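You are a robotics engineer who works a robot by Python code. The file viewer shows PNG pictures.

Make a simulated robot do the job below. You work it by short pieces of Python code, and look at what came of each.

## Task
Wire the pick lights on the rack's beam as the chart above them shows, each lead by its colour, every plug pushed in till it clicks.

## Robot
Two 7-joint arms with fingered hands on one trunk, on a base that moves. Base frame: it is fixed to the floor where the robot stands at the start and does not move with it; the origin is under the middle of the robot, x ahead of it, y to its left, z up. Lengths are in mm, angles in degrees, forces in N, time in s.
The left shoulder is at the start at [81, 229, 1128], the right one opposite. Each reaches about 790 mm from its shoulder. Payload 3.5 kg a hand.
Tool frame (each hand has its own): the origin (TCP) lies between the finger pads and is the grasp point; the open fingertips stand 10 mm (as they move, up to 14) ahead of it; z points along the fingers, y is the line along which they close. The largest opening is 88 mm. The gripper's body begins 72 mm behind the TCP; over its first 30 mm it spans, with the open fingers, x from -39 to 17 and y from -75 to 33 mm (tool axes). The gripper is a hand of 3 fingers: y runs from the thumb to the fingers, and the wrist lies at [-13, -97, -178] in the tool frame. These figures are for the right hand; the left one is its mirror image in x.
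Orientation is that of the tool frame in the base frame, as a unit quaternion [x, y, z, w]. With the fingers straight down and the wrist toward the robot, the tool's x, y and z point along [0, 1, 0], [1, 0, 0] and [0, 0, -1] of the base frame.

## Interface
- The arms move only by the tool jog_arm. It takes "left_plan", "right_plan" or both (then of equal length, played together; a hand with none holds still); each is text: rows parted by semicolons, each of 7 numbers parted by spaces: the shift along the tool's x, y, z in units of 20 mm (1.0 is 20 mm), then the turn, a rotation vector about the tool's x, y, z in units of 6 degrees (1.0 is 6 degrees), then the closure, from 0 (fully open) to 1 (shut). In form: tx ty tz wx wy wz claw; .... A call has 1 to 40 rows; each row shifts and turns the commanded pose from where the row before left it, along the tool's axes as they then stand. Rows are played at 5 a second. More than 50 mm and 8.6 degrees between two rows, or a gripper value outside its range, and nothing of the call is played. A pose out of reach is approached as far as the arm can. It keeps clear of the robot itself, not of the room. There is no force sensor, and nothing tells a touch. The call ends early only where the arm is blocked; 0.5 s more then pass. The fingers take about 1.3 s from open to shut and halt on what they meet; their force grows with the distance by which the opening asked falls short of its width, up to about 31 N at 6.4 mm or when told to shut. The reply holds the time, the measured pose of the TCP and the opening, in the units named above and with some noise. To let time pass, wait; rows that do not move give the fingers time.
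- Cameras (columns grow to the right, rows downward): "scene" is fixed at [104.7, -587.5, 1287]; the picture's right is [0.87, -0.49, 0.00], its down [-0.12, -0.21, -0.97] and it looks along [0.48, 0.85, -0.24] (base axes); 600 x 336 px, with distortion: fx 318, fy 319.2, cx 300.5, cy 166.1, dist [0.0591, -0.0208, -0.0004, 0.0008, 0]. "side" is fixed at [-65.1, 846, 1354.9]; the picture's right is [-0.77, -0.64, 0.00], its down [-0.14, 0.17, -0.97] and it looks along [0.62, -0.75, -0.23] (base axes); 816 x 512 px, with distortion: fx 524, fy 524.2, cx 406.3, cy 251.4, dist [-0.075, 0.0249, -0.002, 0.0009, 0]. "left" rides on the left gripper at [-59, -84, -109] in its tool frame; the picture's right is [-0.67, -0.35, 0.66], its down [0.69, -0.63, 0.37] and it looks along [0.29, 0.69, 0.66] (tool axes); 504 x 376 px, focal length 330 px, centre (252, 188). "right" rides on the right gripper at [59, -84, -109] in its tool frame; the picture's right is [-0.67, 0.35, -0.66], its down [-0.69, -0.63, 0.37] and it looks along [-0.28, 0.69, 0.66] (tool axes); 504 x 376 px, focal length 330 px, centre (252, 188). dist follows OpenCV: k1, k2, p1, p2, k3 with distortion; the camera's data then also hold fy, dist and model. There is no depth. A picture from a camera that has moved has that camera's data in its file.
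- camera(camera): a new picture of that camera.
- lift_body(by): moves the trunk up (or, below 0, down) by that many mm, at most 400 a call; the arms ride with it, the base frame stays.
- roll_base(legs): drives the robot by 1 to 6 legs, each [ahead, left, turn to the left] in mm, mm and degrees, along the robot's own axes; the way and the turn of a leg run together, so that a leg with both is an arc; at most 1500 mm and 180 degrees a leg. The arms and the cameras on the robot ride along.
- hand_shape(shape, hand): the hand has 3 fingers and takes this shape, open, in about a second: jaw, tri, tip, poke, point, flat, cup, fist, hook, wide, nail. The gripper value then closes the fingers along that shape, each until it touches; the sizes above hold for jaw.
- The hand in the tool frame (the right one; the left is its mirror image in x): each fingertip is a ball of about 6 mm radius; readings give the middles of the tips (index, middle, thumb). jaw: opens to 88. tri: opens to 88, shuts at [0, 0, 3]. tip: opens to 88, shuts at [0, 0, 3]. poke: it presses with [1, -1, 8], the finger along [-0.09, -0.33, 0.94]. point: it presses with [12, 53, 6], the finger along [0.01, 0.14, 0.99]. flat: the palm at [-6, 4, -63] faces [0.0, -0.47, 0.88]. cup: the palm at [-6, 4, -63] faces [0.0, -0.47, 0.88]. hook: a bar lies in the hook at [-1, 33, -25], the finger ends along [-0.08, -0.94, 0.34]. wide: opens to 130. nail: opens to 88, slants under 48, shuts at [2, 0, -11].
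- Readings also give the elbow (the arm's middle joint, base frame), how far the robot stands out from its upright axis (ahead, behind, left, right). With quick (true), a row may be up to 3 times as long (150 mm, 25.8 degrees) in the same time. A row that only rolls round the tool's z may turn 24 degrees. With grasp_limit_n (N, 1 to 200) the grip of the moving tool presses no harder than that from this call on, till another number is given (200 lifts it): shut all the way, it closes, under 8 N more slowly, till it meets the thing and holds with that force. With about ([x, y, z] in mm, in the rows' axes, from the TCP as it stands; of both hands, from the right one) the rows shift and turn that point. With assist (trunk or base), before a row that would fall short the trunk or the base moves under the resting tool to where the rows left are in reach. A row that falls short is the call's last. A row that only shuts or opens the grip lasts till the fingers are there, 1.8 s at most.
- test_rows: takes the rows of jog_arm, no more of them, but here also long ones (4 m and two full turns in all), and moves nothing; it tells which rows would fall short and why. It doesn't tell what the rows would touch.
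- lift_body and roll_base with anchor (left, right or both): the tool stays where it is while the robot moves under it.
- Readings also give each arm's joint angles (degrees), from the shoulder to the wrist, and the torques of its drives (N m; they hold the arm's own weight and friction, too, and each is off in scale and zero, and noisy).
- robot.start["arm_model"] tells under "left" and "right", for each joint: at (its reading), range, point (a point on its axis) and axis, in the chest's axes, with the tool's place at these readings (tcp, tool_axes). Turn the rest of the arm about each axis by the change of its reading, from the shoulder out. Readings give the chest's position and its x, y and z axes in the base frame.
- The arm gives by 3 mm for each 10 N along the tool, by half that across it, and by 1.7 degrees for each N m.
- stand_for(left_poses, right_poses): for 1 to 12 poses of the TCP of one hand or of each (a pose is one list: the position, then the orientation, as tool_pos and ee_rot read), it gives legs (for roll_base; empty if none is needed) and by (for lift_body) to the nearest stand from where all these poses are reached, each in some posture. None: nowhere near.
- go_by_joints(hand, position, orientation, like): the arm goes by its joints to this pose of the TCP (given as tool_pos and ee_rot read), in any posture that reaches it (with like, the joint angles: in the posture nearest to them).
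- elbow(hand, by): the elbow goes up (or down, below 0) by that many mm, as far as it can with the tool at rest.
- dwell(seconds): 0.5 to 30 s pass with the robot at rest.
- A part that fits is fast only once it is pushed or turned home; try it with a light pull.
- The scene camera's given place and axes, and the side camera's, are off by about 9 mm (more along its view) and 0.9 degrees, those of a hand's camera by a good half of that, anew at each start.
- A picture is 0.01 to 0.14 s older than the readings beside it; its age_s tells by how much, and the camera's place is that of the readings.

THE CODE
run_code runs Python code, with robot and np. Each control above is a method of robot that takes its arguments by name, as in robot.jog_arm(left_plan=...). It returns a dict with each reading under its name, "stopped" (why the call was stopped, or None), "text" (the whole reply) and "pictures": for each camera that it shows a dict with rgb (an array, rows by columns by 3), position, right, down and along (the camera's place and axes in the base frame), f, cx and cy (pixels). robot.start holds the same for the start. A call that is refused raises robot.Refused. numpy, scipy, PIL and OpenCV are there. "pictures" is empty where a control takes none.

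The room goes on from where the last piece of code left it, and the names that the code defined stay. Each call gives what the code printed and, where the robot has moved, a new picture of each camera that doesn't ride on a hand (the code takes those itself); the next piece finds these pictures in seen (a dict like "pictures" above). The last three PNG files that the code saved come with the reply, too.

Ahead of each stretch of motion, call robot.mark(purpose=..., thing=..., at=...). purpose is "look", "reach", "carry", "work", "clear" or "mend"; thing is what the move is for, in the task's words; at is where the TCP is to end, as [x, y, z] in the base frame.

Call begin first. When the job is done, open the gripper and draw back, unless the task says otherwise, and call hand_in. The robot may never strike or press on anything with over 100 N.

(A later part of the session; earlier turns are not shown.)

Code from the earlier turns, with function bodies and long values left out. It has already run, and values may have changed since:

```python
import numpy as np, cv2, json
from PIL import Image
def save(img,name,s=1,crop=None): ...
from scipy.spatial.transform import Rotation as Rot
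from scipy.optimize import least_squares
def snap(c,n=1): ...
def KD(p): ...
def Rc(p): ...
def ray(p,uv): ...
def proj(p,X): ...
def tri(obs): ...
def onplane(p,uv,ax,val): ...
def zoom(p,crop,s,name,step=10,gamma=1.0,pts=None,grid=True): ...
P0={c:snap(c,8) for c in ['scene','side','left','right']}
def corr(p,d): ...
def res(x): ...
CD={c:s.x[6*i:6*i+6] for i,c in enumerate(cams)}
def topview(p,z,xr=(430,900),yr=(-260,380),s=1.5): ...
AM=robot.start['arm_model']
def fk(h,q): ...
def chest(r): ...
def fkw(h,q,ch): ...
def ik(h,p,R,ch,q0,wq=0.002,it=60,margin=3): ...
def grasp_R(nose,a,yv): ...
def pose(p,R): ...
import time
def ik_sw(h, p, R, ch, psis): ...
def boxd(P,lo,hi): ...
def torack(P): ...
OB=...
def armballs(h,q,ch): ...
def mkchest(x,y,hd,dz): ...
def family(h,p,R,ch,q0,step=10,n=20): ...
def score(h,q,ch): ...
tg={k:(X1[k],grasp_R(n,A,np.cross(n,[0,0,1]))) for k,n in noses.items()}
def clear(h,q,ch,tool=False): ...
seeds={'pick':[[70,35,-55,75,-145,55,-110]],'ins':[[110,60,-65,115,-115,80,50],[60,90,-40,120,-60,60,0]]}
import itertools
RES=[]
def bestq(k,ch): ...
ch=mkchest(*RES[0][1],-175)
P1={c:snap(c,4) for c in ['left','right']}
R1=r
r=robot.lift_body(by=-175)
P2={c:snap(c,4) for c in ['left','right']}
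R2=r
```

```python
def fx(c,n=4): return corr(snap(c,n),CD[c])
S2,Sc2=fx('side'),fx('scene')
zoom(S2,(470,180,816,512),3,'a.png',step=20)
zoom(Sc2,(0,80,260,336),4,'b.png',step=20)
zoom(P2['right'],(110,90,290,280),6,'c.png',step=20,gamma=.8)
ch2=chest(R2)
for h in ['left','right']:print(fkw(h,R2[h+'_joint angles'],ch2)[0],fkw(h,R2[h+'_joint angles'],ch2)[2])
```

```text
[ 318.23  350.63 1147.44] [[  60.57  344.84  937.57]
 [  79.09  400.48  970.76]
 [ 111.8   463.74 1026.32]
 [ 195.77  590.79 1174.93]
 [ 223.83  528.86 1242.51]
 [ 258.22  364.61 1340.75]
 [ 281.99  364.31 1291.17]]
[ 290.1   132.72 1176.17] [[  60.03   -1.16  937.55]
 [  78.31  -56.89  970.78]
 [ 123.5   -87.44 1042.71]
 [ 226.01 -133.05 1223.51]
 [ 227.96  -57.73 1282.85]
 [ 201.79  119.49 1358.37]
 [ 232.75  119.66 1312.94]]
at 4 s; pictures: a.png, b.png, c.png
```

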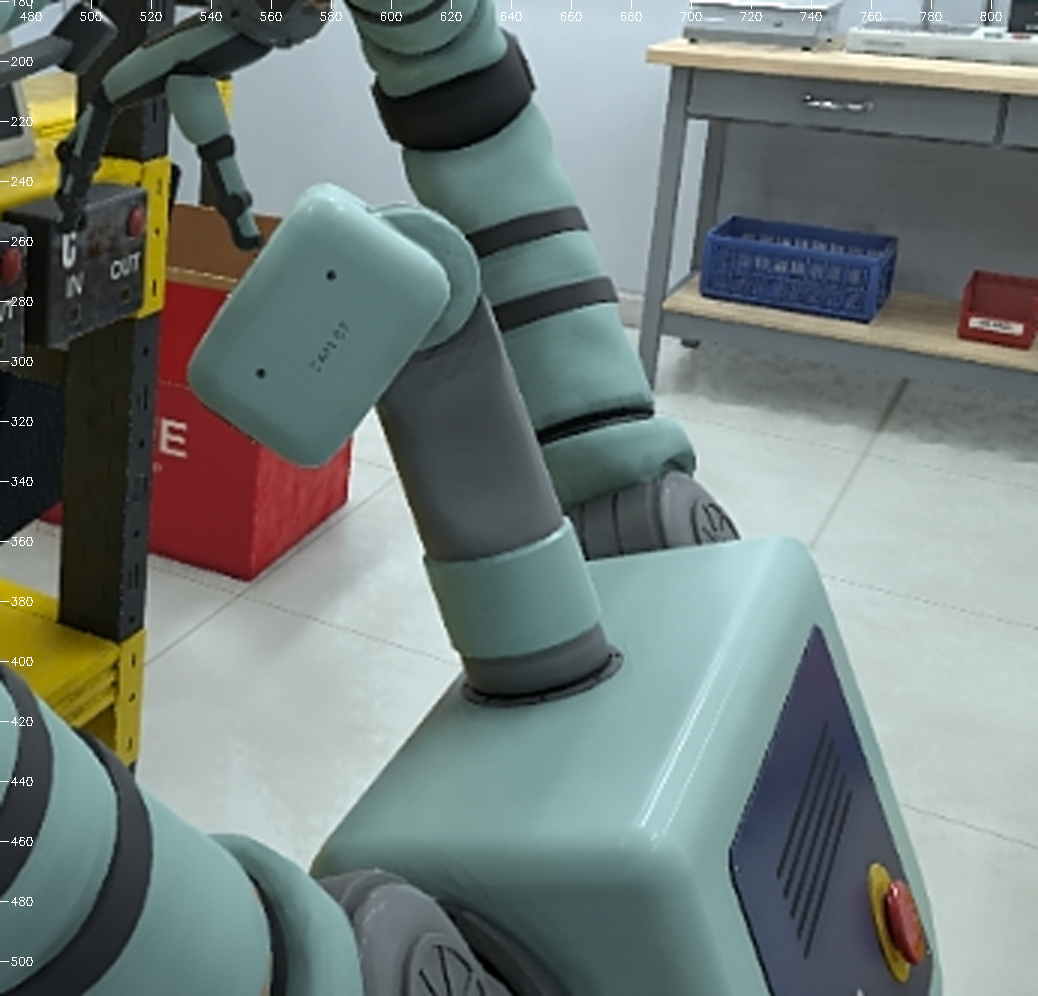

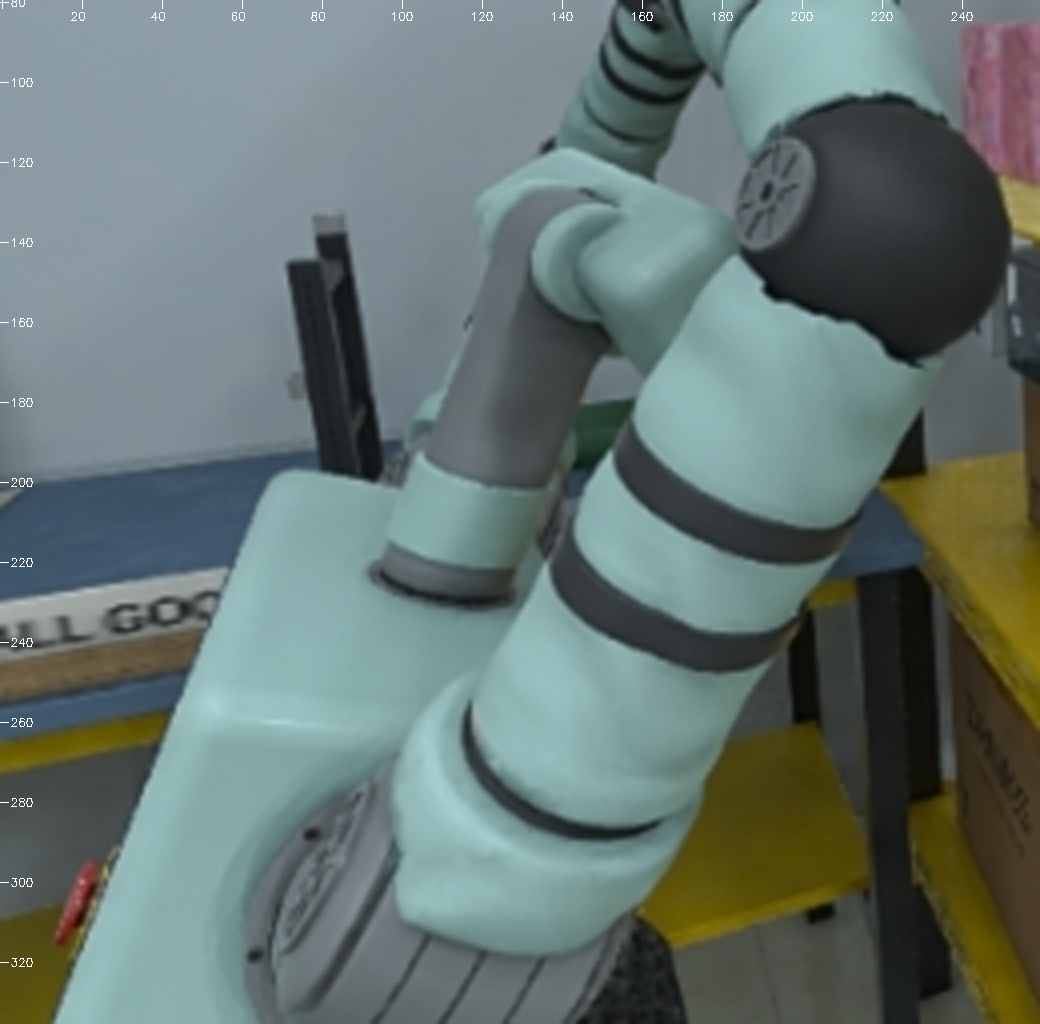

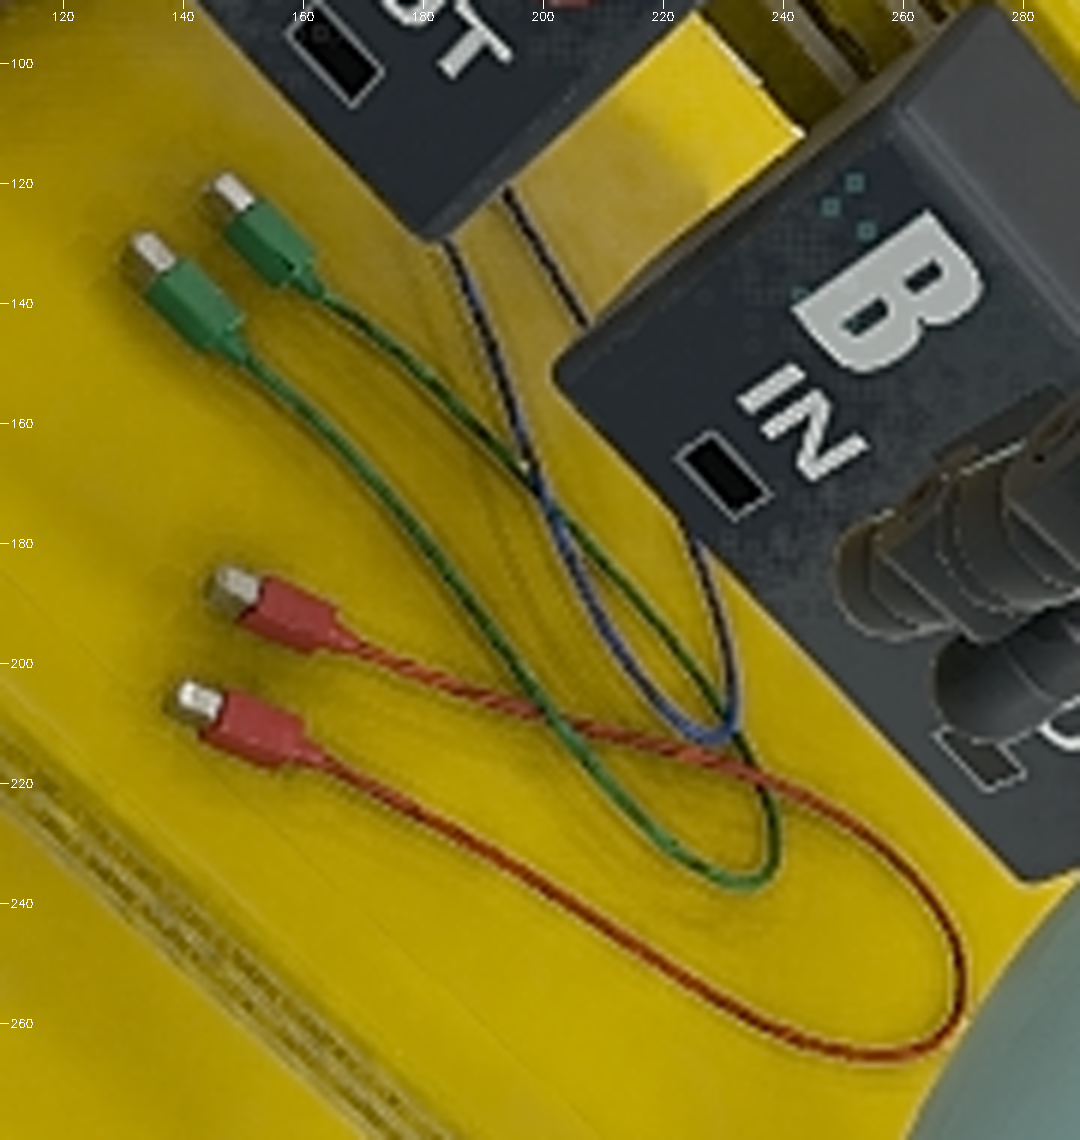

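```python
def inchest(X,ch):return (np.array(X)-ch[0])@ch[1]
for yy in [230,260]:
    print(yy,[ (onplane(S2,uv,1,yy).round(),inchest(onplane(S2,uv,1,yy),ch2).round()) for uv in [(578,241),(533,303),(572,335),(620,281)]])
print('neck base',tri([(S2,(650,400)),(Sc2,(110,222))]))
print('chest rear left top',tri([(S2,(684,455)),(Sc2,(70,198))]),'rear right top',tri([(S2,(733,362)),(Sc2,(53,256))]))
print('chest front left top',inchest(onplane(S2,(573,468),1,172+135),ch2))
pr=P2['right']
cs=np.array([onplane(pr,(110+u/6-.5,90+v/6-.5),0,433) for u,v in [(712,431),(772,495),(737,520),(676,455)]]);print(cs,cs.mean(0))
pg=np.array([onplane(pr,(110+u/6-.5,90+v/6-.5),2,750) for u,v in [(137,248),(160,275),(225,340),(248,362)]]);print(pg)
print(inchest(np.array(pr['position']),ch2),onplane(pr,(150,348),1,200),inchest(onplane(pr,(150,348),1,172-70),ch2))
```

```text
230 [(array([ 171.,  230., 1222.]), array([ 22.,  58., 305.])), (array([ 226.,  230., 1129.]), array([110.,  58., 243.])), (array([ 169.,  230., 1098.]), array([ 70.,  58., 191.])), (array([ 115.,  230., 1180.]), array([-12.,  58., 245.]))]
260 [(array([ 160.,  260., 1228.]), array([  8.,  88., 307.])), (array([ 212.,  260., 1140.]), array([ 92.,  88., 248.])), (array([ 157.,  260., 1110.]), array([ 55.,  88., 198.])), (array([ 107.,  260., 1189.]), array([-24.,  87., 249.]))]
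neck base (array([  74.53,  173.99, 1010.71]), [1.5, 1.5])
chest rear left top (array([   1.63,  317.03, 1034.76]), [4.7, 4.7]) rear right top (array([   1.26,   17.31, 1028.61]), [1.0, 1.0])
chest front left top [ 84.56 134.65  48.72]
[[ 433.    134.97 1056.54]
 [ 433.    120.35 1056.05]
 [ 433.    119.79 1045.69]
 [ 433.    134.99 1046.33]] [ 433.    127.52 1051.15]
[[603.69 241.12 750.  ]
 [602.22 230.67 750.  ]
 [601.16 203.25 750.  ]
 [601.07 193.61 750.  ]]
[ 34.2   20.4  382.13] [ 209.92  200.   1305.28] [176.72 -70.18 187.87]
at 4 s; pictures: none, as the robot has not moved
```

```python
def mkchest(x,y,hd,s):
    Rz=Rot.from_euler('z',hd,degrees=True).as_matrix()
    return Rz@np.array([34+64*s,-1.5,1098-146*s])+[x,y,0],Rz@Rot.from_euler('y',11.7+12.5*s,degrees=True).as_matrix()
def clear(h,q,ch,tool=False):
    B=armballs(h,q,ch);Pp=torack(B[:,:3]);n=13 if tool else 10
    d={k:(boxd(Pp[:n],*v)-B[:n,3]).min() for k,v in OB.items()}
    Pc=(B[3:,:3]-ch[0])@ch[1]
    d['trunk']=(boxd(Pc,[-65,-145,-260],[90,145,65])-B[3:,3]).min()
    d['head']=(boxd(Pc,[-25,-80,185],[105,80,305])-B[3:,3]).min()
    d['neck']=(boxd(Pc,[-20,-30,60],[50,30,200])-B[3:,3]).min()
    return d
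RES=[];t0=time.time()
for x,y,hd,s_ in itertools.product([-160,-115,-72,-30,20],[100,174,250],[0,15],[0,.35,.7,1,1.3]):
    ch=mkchest(x,y,hd,s_)
    sc=[round(bestq(k,ch)[0]) for k in ['b2','g2','r1','HO','AI','BO','CI']]
    RES.append((min(sc[1:]),(x,y,hd,s_),sc))
RES.sort(key=lambda r:-r[0])
for r in RES[:14]:print(r)
print()
for r in RES:
    if r[1][:3]==(-72,174,0):print(r)
print(time.time()-t0)
```

```text
(27, (-160, 174, 0, 1.3), [-99, 72, 27, 43, 41, 56, 61])
(26, (-160, 174, 15, 1.3), [55, 52, 26, 37, 36, 43, 42])
(26, (-115, 174, 0, 1), [-99, 72, 26, 37, 32, 34, 39])
(25, (-160, 100, 15, 0.7), [-99, 77, 25, 61, 65, 26, 26])
(24, (-160, 100, 0, 1.3), [-99, 46, 24, 24, 39, 59, 55])
(24, (-160, 100, 15, 1), [-99, 59, 24, 49, 49, 31, 32])
(24, (-115, 100, 0, 1), [-99, 72, 24, 43, 32, 37, 32])
(22, (-160, 100, 15, 1.3), [-99, 40, 22, 39, 34, 40, 42])
(22, (-160, 174, 15, 1), [-99, 72, 22, 48, 50, 33, 36])
(22, (-115, 174, 0, 0.7), [-99, 70, 22, 67, 62, 29, 34])
(19, (-115, 174, 15, 1), [56, 38, 24, 29, 24, 19, 24])
(17, (-115, 100, 15, 1), [40, 19, 23, 31, 27, 17, 17])
(13, (-72, 174, 0, 0.7), [-99, 54, 25, 49, 44, 13, 20])
(12, (-160, 174, 0, 1), [-99, 33, 12, 66, 75, 50, 54])

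(13, (-72, 174, 0, 0.7), [-99, 54, 25, 49, 44, 13, 20])
(11, (-72, 174, 0, 0.35), [-99, 68, 23, 67, 46, 11, 18])
(-8, (-72, 174, 0, 1), [27, 35, 23, -2, -8, 20, 26])
(-29, (-72, 174, 0, 1.3), [66, 16, 21, -27, -29, 29, 36])
(-99, (-72, 174, 0, 0), [-99, -99, -99, 61, 45, 13, 19])
67.89621353149414
at 4 s; pictures: none, as the robot has not moved
```

```python
print(tri([(Sc2,(229,217)),(P1['left'],(297,303))]))
print(tri([(Sc2,(229,217)),(P2['left'],(187,327))]))
for z in [700,750,800,850]:print(z,[onplane(Sc2,uv,2,z).round() for uv in [(229,217),(0,246),(203,186)]])
zoom(P1['left'],(150,230,420,376),4,'a.png',step=20,gamma=.7)
```

```text
(array([460.29, 622.04, 779.57]), [4.5, 4.5])
(array([513.42, 803.16, 702.84]), [4.6, 4.6])
700 [array([510., 807., 700.]), array([-319.,  985.,  700.]), array([ 523., 1372.,  700.])]
750 [array([475., 689., 750.]), array([-282.,  851.,  750.]), array([ 488., 1204.,  750.])]
800 [array([441., 570., 800.]), array([-246.,  717.,  800.]), array([ 452., 1037.,  800.])]
850 [array([406., 451., 850.]), array([-209.,  583.,  850.]), array([416., 870., 850.])]
at 4 s; pictures: a.png
```

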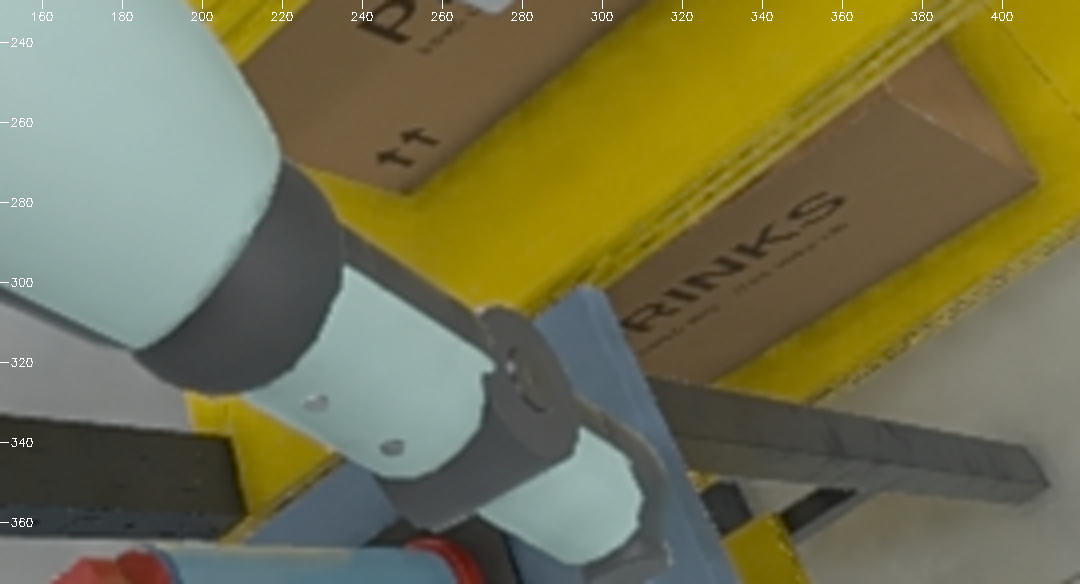

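```python
from scipy.interpolate import CubicSpline, PchipInterpolator
from scipy.spatial.transform import RotationSpline, Slerp
def mpose(r,h='right'): return np.array(r[h+'_tool_pos'],float),Rot.from_quat(r[h+'_ee_rot']).as_matrix()
def path(start,wps,vmax=30,wmax=7,ease=True,n=None):
    Ps=np.array([start[0]]+[w[0] for w in wps],float);Rs=Rot.from_matrix([start[1]]+[w[1] for w in wps])
    d=np.maximum(np.linalg.norm(np.diff(Ps,axis=0),axis=1)/vmax,np.degrees((Rs[:-1].inv()*Rs[1:]).magnitude())/wmax)
    t=np.r_[0,np.cumsum(np.maximum(d,1e-3))]
    cs=PchipInterpolator(t,Ps) if len(t)>2 else CubicSpline(t,Ps);sl=Slerp(t,Rs)
    tt=np.linspace(0,t[-1],400);pp=cs(tt);rr=sl(tt)
    ds=np.maximum(np.linalg.norm(np.diff(pp,axis=0),axis=1)/vmax,np.degrees((rr[:-1].inv()*rr[1:]).magnitude())/wmax)
    L=np.r_[0,np.cumsum(ds+1e-9)]
    N=n or max(1,int(np.ceil(L[-1]+(1.2 if ease and L[-1]>2 else 0))))
    w=np.ones(N)
    if ease and N>3: w[0]=.55;w[-1]=.35;w[-2]=.8
    u=np.cumsum(w)/w.sum()*L[-1]
    ti=np.clip(np.interp(u,L,tt),0,t[-1]);ti[-1]=t[-1]
    return [(cs(x),sl(x).as_matrix()) for x in ti]
def rows(start,poses,claw):
    p,R=start;out=[]
    cl=np.broadcast_to(claw,(len(poses),))
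    for (p2,R2),c in zip(poses,cl):
        t=R.T@(p2-p)/20;w=np.degrees(Rot.from_matrix(R.T@R2).as_rotvec())/6
        out.append(' '.join('%.4f'%v for v in [*t,*w,c]));p,R=p2,R2
    return '; '.join(out)
def handballs(p,R,op=30,h='right'):
    s=1 if h=='right' else -1;o=op/2+6
    L=[((0,-o,3),7),((5,o,3),7),((-9,o,3),7),((0,o+8,-25),12),((-5,max(o,28),-50),18),((0,-o-12,-25),11),((0,-o-18,-55),18),((-10,0,-85),32),((-10,-45,-95),34),((-13,-68,-135),38),((59,-84,-109),25)]
    return np.array([(*(p+R@(np.array(v)*[s,1,1])),r) for v,r in L])
def handclear(p,R,ch,op=30,h='right'):
    B=handballs(p,R,op,h);Pp=torack(B[:,:3]);Pc=(B[:,:3]-ch[0])@ch[1]
    d={k:(boxd(Pp,*v)-B[:,3]).min() for k,v in OB.items()}
    d['head']=(boxd(Pc,[-25,-80,185],[105,80,305])-B[:,3]).min();d['trunk']=(boxd(Pc,[-65,-145,-260],[90,145,65])-B[:,3]).min()
    return d
def simulate(h,q,poses,ch,op=30,every=1,opt=True):
    q=np.array(q,float);lo,hi=np.array(AM[h]['range']).T
    for i,(p,R) in enumerate(poses):
        q,e=ik(h,p,R,ch,q,margin=0)
        if opt:
            a,B,pts,axs=fkw(h,q,ch);v=np.linalg.svd(np.vstack([np.cross(axs,a-pts).T,axs.T*200]))[2][-1]
            c=[ik(h,p,R,ch,q+v*k,margin=0,it=8) for k in (0,-8,8)]
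            q,e=max(c,key=lambda c:min(score(h,c[0],ch),60)-c[1]*5)
        if i%every==0 or i==len(poses)-1:
            c=clear(h,q,ch);m=min(c,key=c.get);hc=handclear(p,R,ch,op,h);m2=min(hc,key=hc.get)
            print(i+1,p.round(),'q',q.round(),'e',round(e),'elb',fkw(h,q,ch)[2][3].round(),m,round(c[m]),'|',m2,round(hc[m2]))
    return q
def pickR(ang,a):
    n=np.array([np.cos(np.radians(ang)),np.sin(np.radians(ang)),0]);return grasp_R(n,a,np.cross(n,[0,0,1]))
cur=mpose(R2)
def W(w,R): return (np.array(w)-R@[-13,-97,-178],R)
wps=[W((250,30,1280),pickR(90,18)),W((275,35,1140),pickR(92,38)),W((295,60,1010),pickR(92,45)),W((350,70,925),pickR(88,42)),(np.array([600,170,830.]),pickR(74,35))]
pl=path(cur,wps);print(len(pl))
q=simulate('right',R2['right_joint angles'],pl,ch2)
print(robot.test_rows(right_plan=rows(cur,pl,.68))['text'])
```

```text
22
1 [ 303.  123. 1164.] q [ 163.   56.  -61.   98. -130.  151. -157.] e 0 elb [ 249. -146. 1204.] head 36 | head 13
2 [ 323.  109. 1148.] q [ 154.   60.  -53.  104. -131.  147. -150.] e 0 elb [ 271. -171. 1175.] head 31 | head 24
3 [ 341.   99. 1127.] q [ 146.   64.  -48.  110. -126.  137. -140.] e 0 elb [ 283. -199. 1144.] head 32 | head 30
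4 [ 351.  100. 1101.] q [ 133.   64.  -36.  117. -130.  135. -134.] e 0 elb [ 308. -208. 1102.] head 14 | head 17
5 [ 357.  113. 1076.] q [ 123.   60.  -29.  122. -136.  135. -129.] e 0 elb [ 333. -200. 1064.] head 1 | head 4
6 [ 361.  130. 1052.] q [ 115.   54.  -24.  127. -144.  136. -126.] e 0 elb [ 353. -185. 1027.] head 5 | head 8
7 [ 364.  147. 1028.] q [ 108.   48.  -21.  131. -152.  137. -125.] e 0 elb [ 368. -168.  987.] head 11 | units 16
8 [ 369.  161. 1002.] q [ 103.   47.  -22.  135. -152.  129. -117.] e 0 elb [ 369. -172.  959.] post 16 | units 12
9 [373. 173. 975.] q [  98.   45.  -25.  137. -156.  126. -115.] e 0 elb [ 370. -167.  932.] post 15 | units 21
10 [376. 185. 948.] q [  95.   46.  -30.  139. -157.  118. -108.] e 0 elb [ 366. -173.  917.] post 18 | units 28
11 [381. 194. 921.] q [  92.   47.  -35.  140. -159.  110. -102.] e 0 elb [ 361. -181.  903.] post 24 | units 47
12 [388. 198. 892.] q [  88.   49.  -40.  141. -161.  101.  -97.] e 0 elb [ 352. -194.  889.] post 32 | units 70
13 [398. 198. 864.] q [  89.   52.  -47.  140. -162.   94.  -91.] e 0 elb [ 347. -206.  894.] post 37 | units 92
14 [411. 198. 838.] q [  92.   56.  -57.  139. -163.   85.  -83.] e 0 elb [ 344. -216.  912.] post 39 | lower 88
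15 [428. 197. 814.] q [  99.   59.  -70.  136. -164.   75.  -74.] e 0 elb [ 345. -219.  942.] post 38 | lower 60
16 [454. 195. 801.] q [ 102.   59.  -76.  131. -163.   70.  -71.] e 0 elb [ 348. -215.  953.] post 35 | lower 45
17 [483. 192. 802.] q [ 108.   58.  -81.  126. -160.   68.  -68.] e 0 elb [ 352. -205.  975.] post 31 | lower 46
18 [512. 187. 804.] q [ 114.   57.  -86.  120. -156.   65.  -67.] e 0 elb [ 355. -195.  997.] units 25 | lower 48
19 [541. 182. 810.] q [ 111.   56.  -82.  115. -153.   68.  -73.] e 0 elb [ 358. -192.  986.] units 24 | lower 54
20 [569. 176. 818.] q [ 109.   54.  -77.  109. -151.   70.  -80.] e 0 elb [ 362. -186.  976.] units 22 | lower 62
21 [591. 172. 826.] q [ 107.   52.  -73.  104. -151.   73.  -87.] e 0 elb [ 365. -180.  966.] post 19 | lower 70
22 [600. 170. 830.] q [ 104.   51.  -68.  101. -152.   76.  -91.] e 0 elb [ 367. -177.  953.] units 17 | units 70
every row is in reach
right fingertips at the last pose, as now bent (base frame): [[652.0, 160.0, 831.0], [649.0, 149.0, 823.0], [555.0, 183.0, 829.0]]
at 4 s; pictures: scene, side
```

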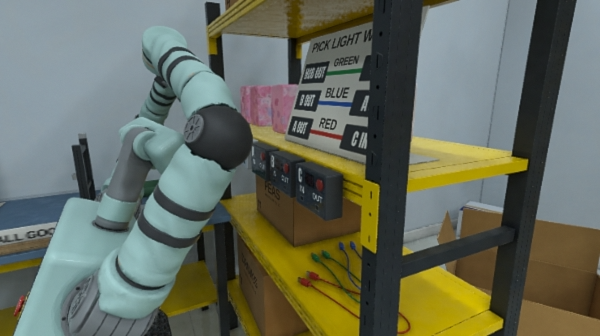

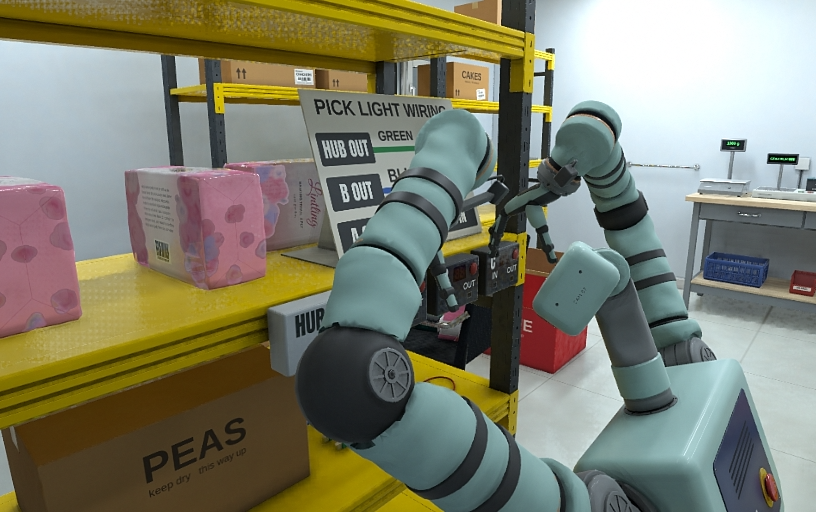

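```python
def armballs(h,q,ch):
    p,R,pts,ax=fkw(h,q,ch);B=[]
    for t in np.linspace(0,1,5):B.append((*(pts[1]*(1-t)+pts[3]*t),55))
    for t in np.linspace(.2,1,5):B.append((*(pts[3]*(1-t)+pts[5]*t),47))
    s=1 if h=='right' else -1
    for v,r in [((-13*s,-65,-135),40),((-10*s,-30,-95),36),((59*s,-84,-109),25)]:B.append((*(p+R@np.array(v)),r))
    return np.array(B)
ST={'r':R2,'cmd':{'right':mpose(R2),'left':mpose(R2,'left')},'claw':{'right':0,'left':0}}
def brief(r,h='right'):
    extra={k:v for k,v in r.items() if k not in robot.start and k!='pictures'}
    print('t',r['time'],'stopped',r['stopped'],'pos',r[h+'_tool_pos'],'open',r[h+'_opening'],'elb',r[h+'_elbow'],'\n  q',r[h+'_joint angles'],'tau',r[h+'_joint torques'],'chest',r['chest position'],r['trunk travel left (down, up)'],extra)
    p,R=mpose(r,h);pc,Rm=ST['cmd'][h]
    print('  meas-cmd',p-pc,np.degrees(Rot.from_matrix(R@Rm.T).as_rotvec()))
def go(pl,claw=None,h='right',**kw):
    if claw is None:claw=ST['claw'][h]
    r=robot.jog_arm(**{h+'_plan':rows(ST['cmd'][h],pl,claw)},**kw)
    ST['cmd'][h]=pl[-1];ST['claw'][h]=float(np.ravel(claw)[-1]);ST['r']=r;brief(r,h);return r
cur=ST['cmd']['right']
wps=[W((252,15,1285),pickR(90,18)),W((275,5,1150),pickR(93,38)),W((290,45,1020),pickR(93,45)),(np.array([410,195,850.]),pickR(88,42)),(np.array([540,190,835.]),pickR(78,36))]
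pl=path(cur,wps,vmax=28);print(len(pl))
q=simulate('right',R2['right_joint angles'],pl,ch2,every=2)
cl=np.minimum(.68,np.arange(1,len(pl)+1)*.14)
tr=robot.test_rows(right_plan=rows(cur,pl,cl))['text'];print(tr)
if tr.startswith('every row'):
    robot.mark(purpose='reach',thing='blue lead plug',at=[734,238,750])
    r=go(pl,cl);print(r['text'])
    H=[];p=snap('right',4);H.append((p,r));zoom(p,(0,0,504,376),2.5,'a.png',step=50,gamma=.8)
```

```text
21
1 [ 301.  122. 1167.] q [ 164.   56.  -62.   97. -130.  152. -158.] e 0 elb [ 246. -145. 1207.] head 44 | head 13
3 [ 336.   90. 1141.] q [ 149.   64.  -49.  107. -130.  144. -149.] e 0 elb [ 277. -195. 1154.] head 45 | head 35
5 [ 355.   89. 1094.] q [ 124.   61.  -26.  119. -139.  142. -139.] e 0 elb [ 325. -208. 1070.] head 14 | head 14
7 [ 362.  114. 1047.] q [ 108.   50.  -14.  129. -152.  145. -136.] e 0 elb [ 362. -182.  992.] head 11 | head 11
9 [368. 139. 999.] q [  97.   46.  -15.  136. -155.  135. -125.] e 0 elb [ 366. -177.  931.] post 30 | units 12
11 [372. 165. 952.] q [  90.   44.  -21.  141. -159.  124. -117.] e 0 elb [ 361. -175.  892.] post 34 | units 29
13 [380. 185. 902.] q [  84.   46.  -32.  142. -161.  108. -105.] e 0 elb [ 348. -191.  868.] post 47 | units 64
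15 [403. 195. 854.] q [  93.   55.  -54.  140. -162.   92.  -86.] e 0 elb [ 348. -211.  918.] post 46 | units 95
17 [455. 195. 840.] q [ 102.   56.  -66.  131. -160.   85.  -80.] e 0 elb [ 354. -203.  953.] post 40 | units 74
19 [509. 192. 836.] q [ 111.   56.  -76.  120. -154.   76.  -77.] e 0 elb [ 358. -191.  987.] units 29 | units 57
21 [540. 190. 835.] q [ 108.   53.  -72.  114. -154.   78.  -83.] e 0 elb [ 363. -184.  970.] units 22 | units 57
every row is in reach
right fingertips at the last pose, as now bent (base frame): [[592.0, 184.0, 837.0], [591.0, 173.0, 828.0], [494.0, 200.0, 835.0]]
t 9.4 stopped None pos [543.4, 189.5, 835.0] open 27.6 elb [363.0, -181.6, 930.1] 
  q [98.4, 49.9, -59.4, 113.7, -159.5, 87.1, -94.0] tau [13.08, 3.65, 6.02, 0.37, -0.34, -0.3, 0.01] chest [27.2, 171.8, 952.7] [-53.0, 401.0] {"right joints allow a turn about the tool's z of": [310.0, -60.0]}
  meas-cmd [ 3.4 -0.5  0. ] [-0.04  0.12  0.09]
time: 9.4
left_tool_pos: [324.7, 350.7, 1141.7]
left_ee_rot: [0.704, 0.703, -0.074, -0.07]
left_opening: 87.6
left_shape: jaw
left_fingertips: [[-4.7, 50.1, 2.8], [8.7, 49.3, 2.2], [0.0, -50.4, 1.1]]
left_joint angles: [169.9, 78.7, -79.7, 102.8, -116.7, 146.1, -172.4]
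left_joint torques: [6.0, -2.82, 2.85, -3.66, -0.21, -0.24, 0.01]
left_elbow: [194.3, 590.6, 1173.5]
right_tool_pos: [543.4, 189.5, 835.0]
right_ee_rot: [0.739, 0.599, 0.239, -0.195]
right_opening: 27.6
right_shape: jaw
right_fingertips: [[4.8, 19.9, 3.0], [-8.6, 20.1, 4.3], [-0.3, -21.0, 1.9]]
right_joint angles: [98.4, 49.9, -59.4, 113.7, -159.5, 87.1, -94.0]
right_joint torques: [13.08, 3.65, 6.02, 0.37, -0.34, -0.3, 0.01]
right_elbow: [363.0, -181.6, 930.1]
right joints allow a turn about the tool's z of: [310.0, -60.0]
trunk travel left (down, up): [-53.0, 401.0]
robot x, y, heading: [-72.1, 174.1, -0.1]
stands out: [659.0, 248.0, 487.0, 415.0]
chest position: [27.2, 171.8, 952.7]
chest axes: [[0.9112, -0.0017, -0.4119], [0.0016, 1.0, -0.0005], [0.4119, -0.0003, 0.9112]]
at 9 s; pictures: scene, side, a.png
```

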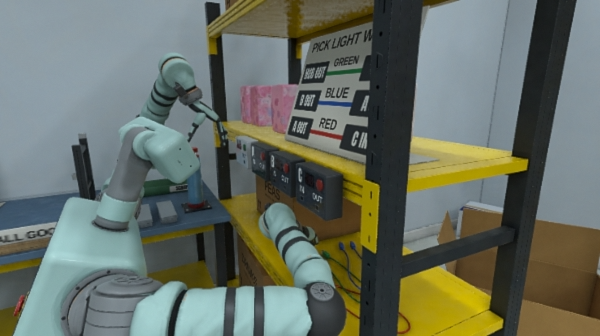

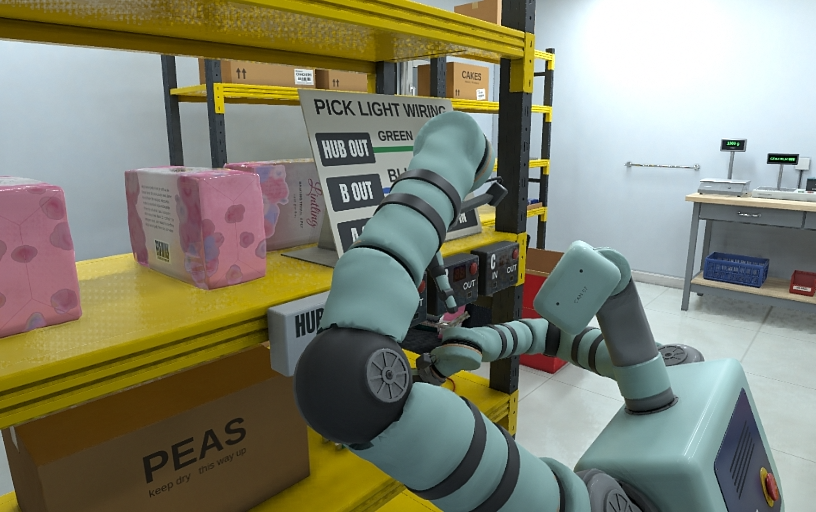

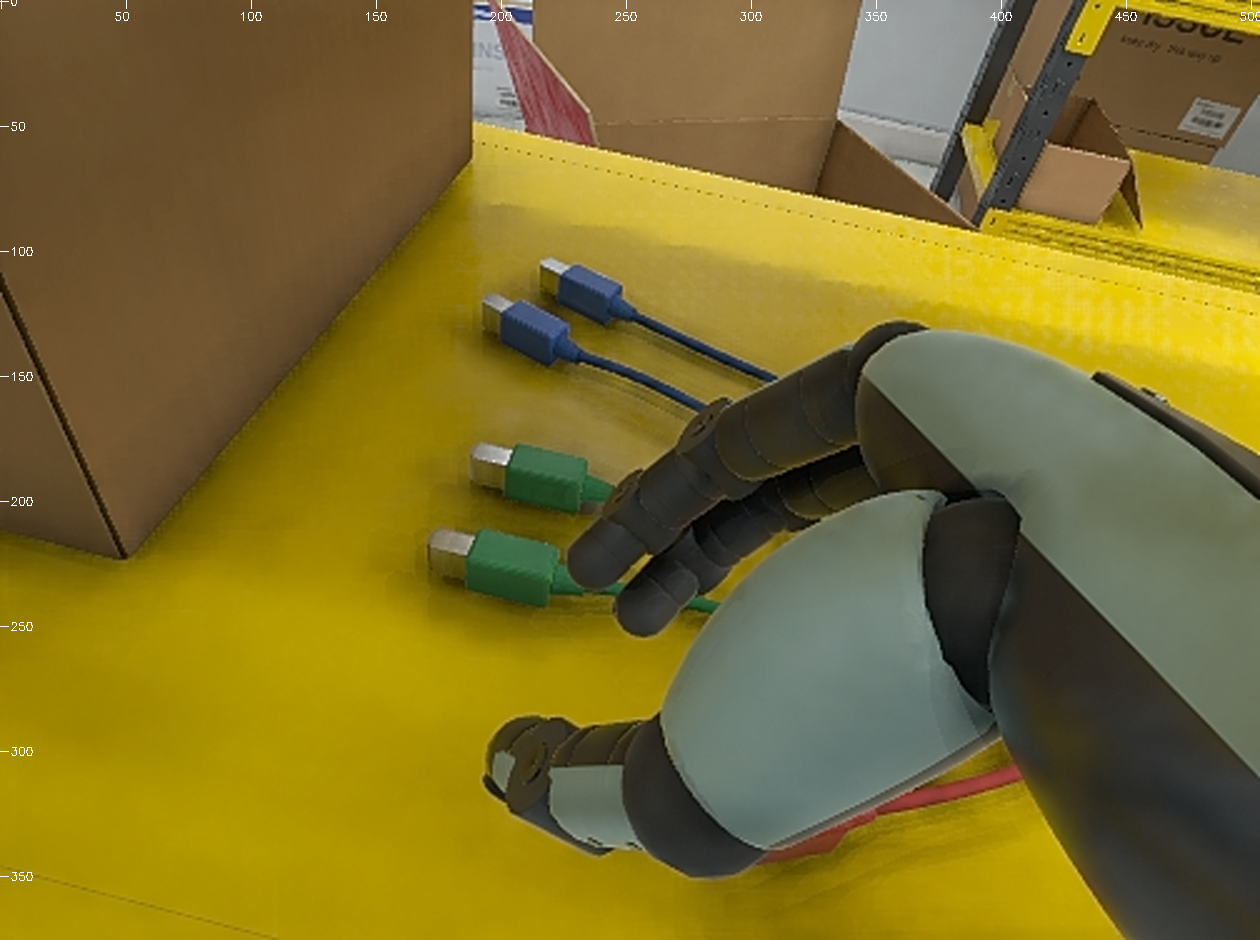

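```python
p=snap('right',8);H[-1]=(p,ST['r'])
zoom(p,(160,165,260,255),12,'a.png',step=10,gamma=.8)
zoom(p,(180,92,270,160),13,'b.png',step=10,gamma=.8)
print({k:v for k,v in p.items() if k!='rgb'})
pm,Rm=mpose(ST['r']);print(Rm.T@(p['position']-pm),Rc(p)@Rm)
```

```text
{'position': array([457.6, 190.1, 956.4]), 'right': array([ 0.15, -0.98,  0.14]), 'down': array([-0.69, -0.2 , -0.7 ]), 'along': array([ 0.71,  0.01, -0.7 ]), 'f': 330.2, 'cx': 252.0, 'cy': 188.0, 'age_s': 0.043}
[  57.28  -84.31 -108.22] [[-0.67  0.35 -0.66]
 [-0.69 -0.63  0.37]
 [-0.28  0.7   0.66]]
at 9 s; pictures: a.png, b.png
```

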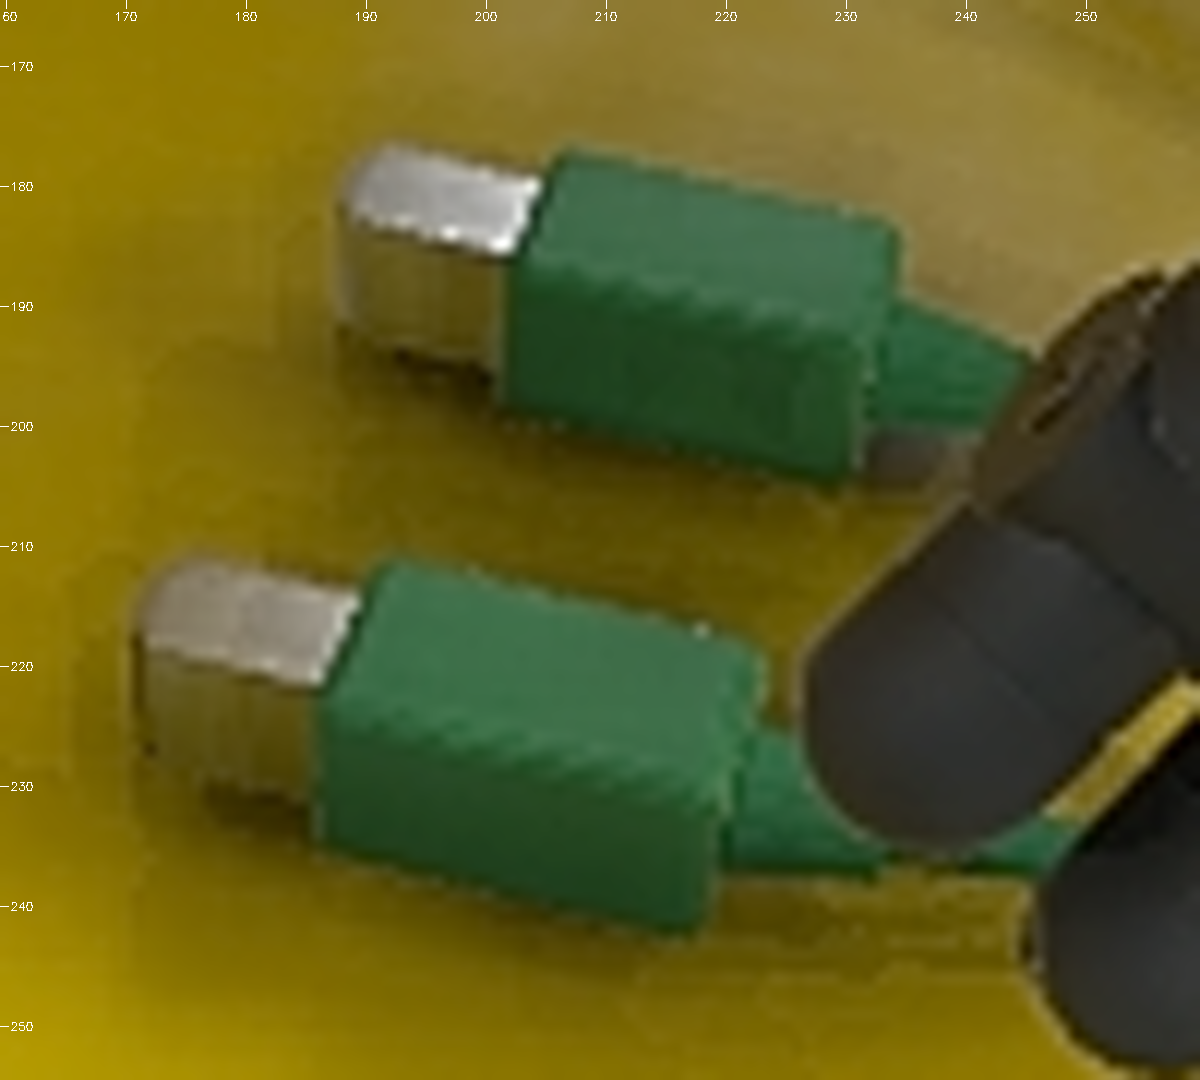

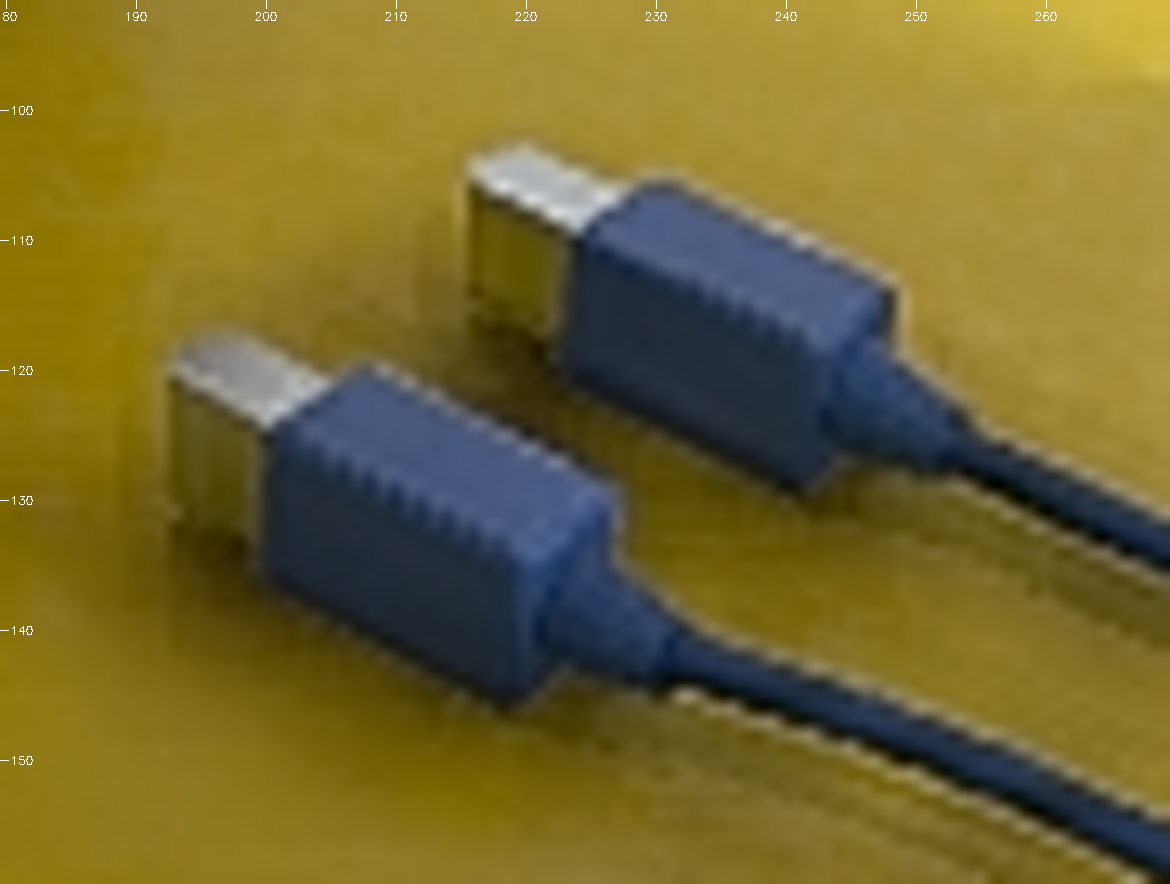

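```python
for h in ['right','left']:
  for pp,rr in [(P0[h],robot.start),(P1[h],R1),(P2[h],R2),(snap(h),ST['r'])]:
    pm,Rm=mpose(rr,h);fp,fR,_,_=fkw(h,rr[h+'_joint angles'],chest(rr))
    print(h,Rm.T@(pp['position']-pm),(Rc(pp)@Rm).round(3).tolist(),' fk-tcp',fp-pm, np.degrees(Rot.from_matrix(fR@Rm.T).as_rotvec()))
pm,Rm=mpose(ST['r'])
print(proj(p,pm+np.array(ST['r']['right_fingertips'])@Rm.T))
def px(crop,s,*pts): return [(crop[0]+u/s-.5,crop[1]+v/s-.5) for u,v in pts]
# corners: front-top-far, rear-top-far, front-top-near, rear-top-near, front-bottom-near, rear-bottom-near
obs={'g1':px((160,165),12,(378,555),(770,652),(318,692),(728,805),(315,850),(708,945)),
 'g2':px((160,165),12,(560,145),(902,222),(508,255),(870,338),(496,403),(850,492)),
 'b1':px((180,92),13,(368,362),(622,488),(265,425),(525,570),(260,578),(515,712)),
 'b2':px((180,92),13,(660,178),(895,287),(575,232),(822,350),(562,370),(808,494))}
sg=np.array([(1,1,1),(-1,1,1),(1,-1,1),(-1,-1,1),(1,-1,-1),(-1,-1,-1)])
def plugpts(c,ang,d):
    n=np.array([np.cos(np.radians(ang)),np.sin(np.radians(ang)),0]);y=np.cross(n,[0,0,1])
    return c+(sg*np.array(d)/2)@np.array([n,y,[0,0,1]])
def res(x):
    return np.concatenate([(proj(p,plugpts(np.r_[x[3+3*i:5+3*i],749],x[5+3*i],x[:3]))-np.array(obs[k])).ravel() for i,k in enumerate(obs)])
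s=least_squares(res,np.r_[24,12,16,614,217,90,654,217,90,734,238,68,772,222,68]);print(s.x[:3],s.x[3:].reshape(-1,3),np.std(s.fun))
```

```text
right [  59.67  -84.37 -107.63] [[-0.672, 0.346, -0.655], [-0.684, -0.629, 0.369], [-0.284, 0.696, 0.66]]  fk-tcp [-2.42 -0.09  1.03] [ 0.14 -0.21 -0.09]
right [  59.59  -84.82 -108.59] [[-0.671, 0.346, -0.656], [-0.685, -0.629, 0.368], [-0.286, 0.696, 0.659]]  fk-tcp [-3.61 -2.    2.19] [ 0.13 -0.32 -0.02]
right [  59.96  -84.21 -110.76] [[-0.672, 0.348, -0.654], [-0.683, -0.631, 0.367], [-0.285, 0.693, 0.662]]  fk-tcp [-2.1  -0.28  4.67] [ 0.11 -0.27 -0.04]
right [  57.28  -84.31 -108.22] [[-0.669, 0.35, -0.656], [-0.687, -0.628, 0.366], [-0.284, 0.695, 0.66]]  fk-tcp [-3.32 -2.16  3.73] [ 0.07 -0.22  0.04]
left [ -57.31  -83.51 -110.7 ] [[-0.67, -0.346, 0.657], [0.685, -0.629, 0.367], [0.286, 0.696, 0.659]]  fk-tcp [-3.07 -0.5   2.27] [ 0.08 -0.15  0.04]
left [ -59.62  -83.32 -108.1 ] [[-0.67, -0.349, 0.655], [0.686, -0.629, 0.366], [0.284, 0.695, 0.661]]  fk-tcp [-3.48 -2.31  1.36] [ 0.06 -0.25 -0.03]
left [ -58.6   -82.51 -110.23] [[-0.671, -0.35, 0.653], [0.684, -0.631, 0.366], [0.284, 0.692, 0.663]]  fk-tcp [-2.67  0.23  3.64] [-0.13  0.05  0.07]
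left [ -57.87  -84.51 -109.62] [[-0.669, -0.349, 0.656], [0.686, -0.629, 0.365], [0.286, 0.694, 0.661]]  fk-tcp [-3.5  -1.17  3.67] [ 0.07 -0.22  0.07]
[[249.2  211.18]
 [265.6  229.56]
 [223.38 287.43]]
[26.09 12.37 15.12] [[614.48 222.79  87.55]
 [655.76 221.71  88.09]
 [736.05 245.25  65.17]
 [773.02 228.44  65.9 ]] 0.3391216229069823
at 9 s; pictures: none, as the robot has not moved
```

```python
print(P0['left']['position'],P1['left']['position'],P0['right']['position'],P1['right']['position'])
a=zoom(P1['right'],(240,160,310,225),9,None,gamma=.55);b=zoom(p,(215,195,285,260),9,None,gamma=.55)
Image.fromarray(np.hstack([a,b])).save('a.png')
zoom(P1['right'],(0,20,260,300),4,'b.png',step=20,gamma=.6)
zoom(P2['right'],(70,20,330,240),5,'c.png',step=20,gamma=.6)
```

```text
[ 209.5  122.7 1455. ] [ 138.9  294.  1453.6] [ 256.8   20.5 1424.5] [ 186.1  193.8 1425. ]
at 9 s; pictures: a.png, b.png, c.png
```

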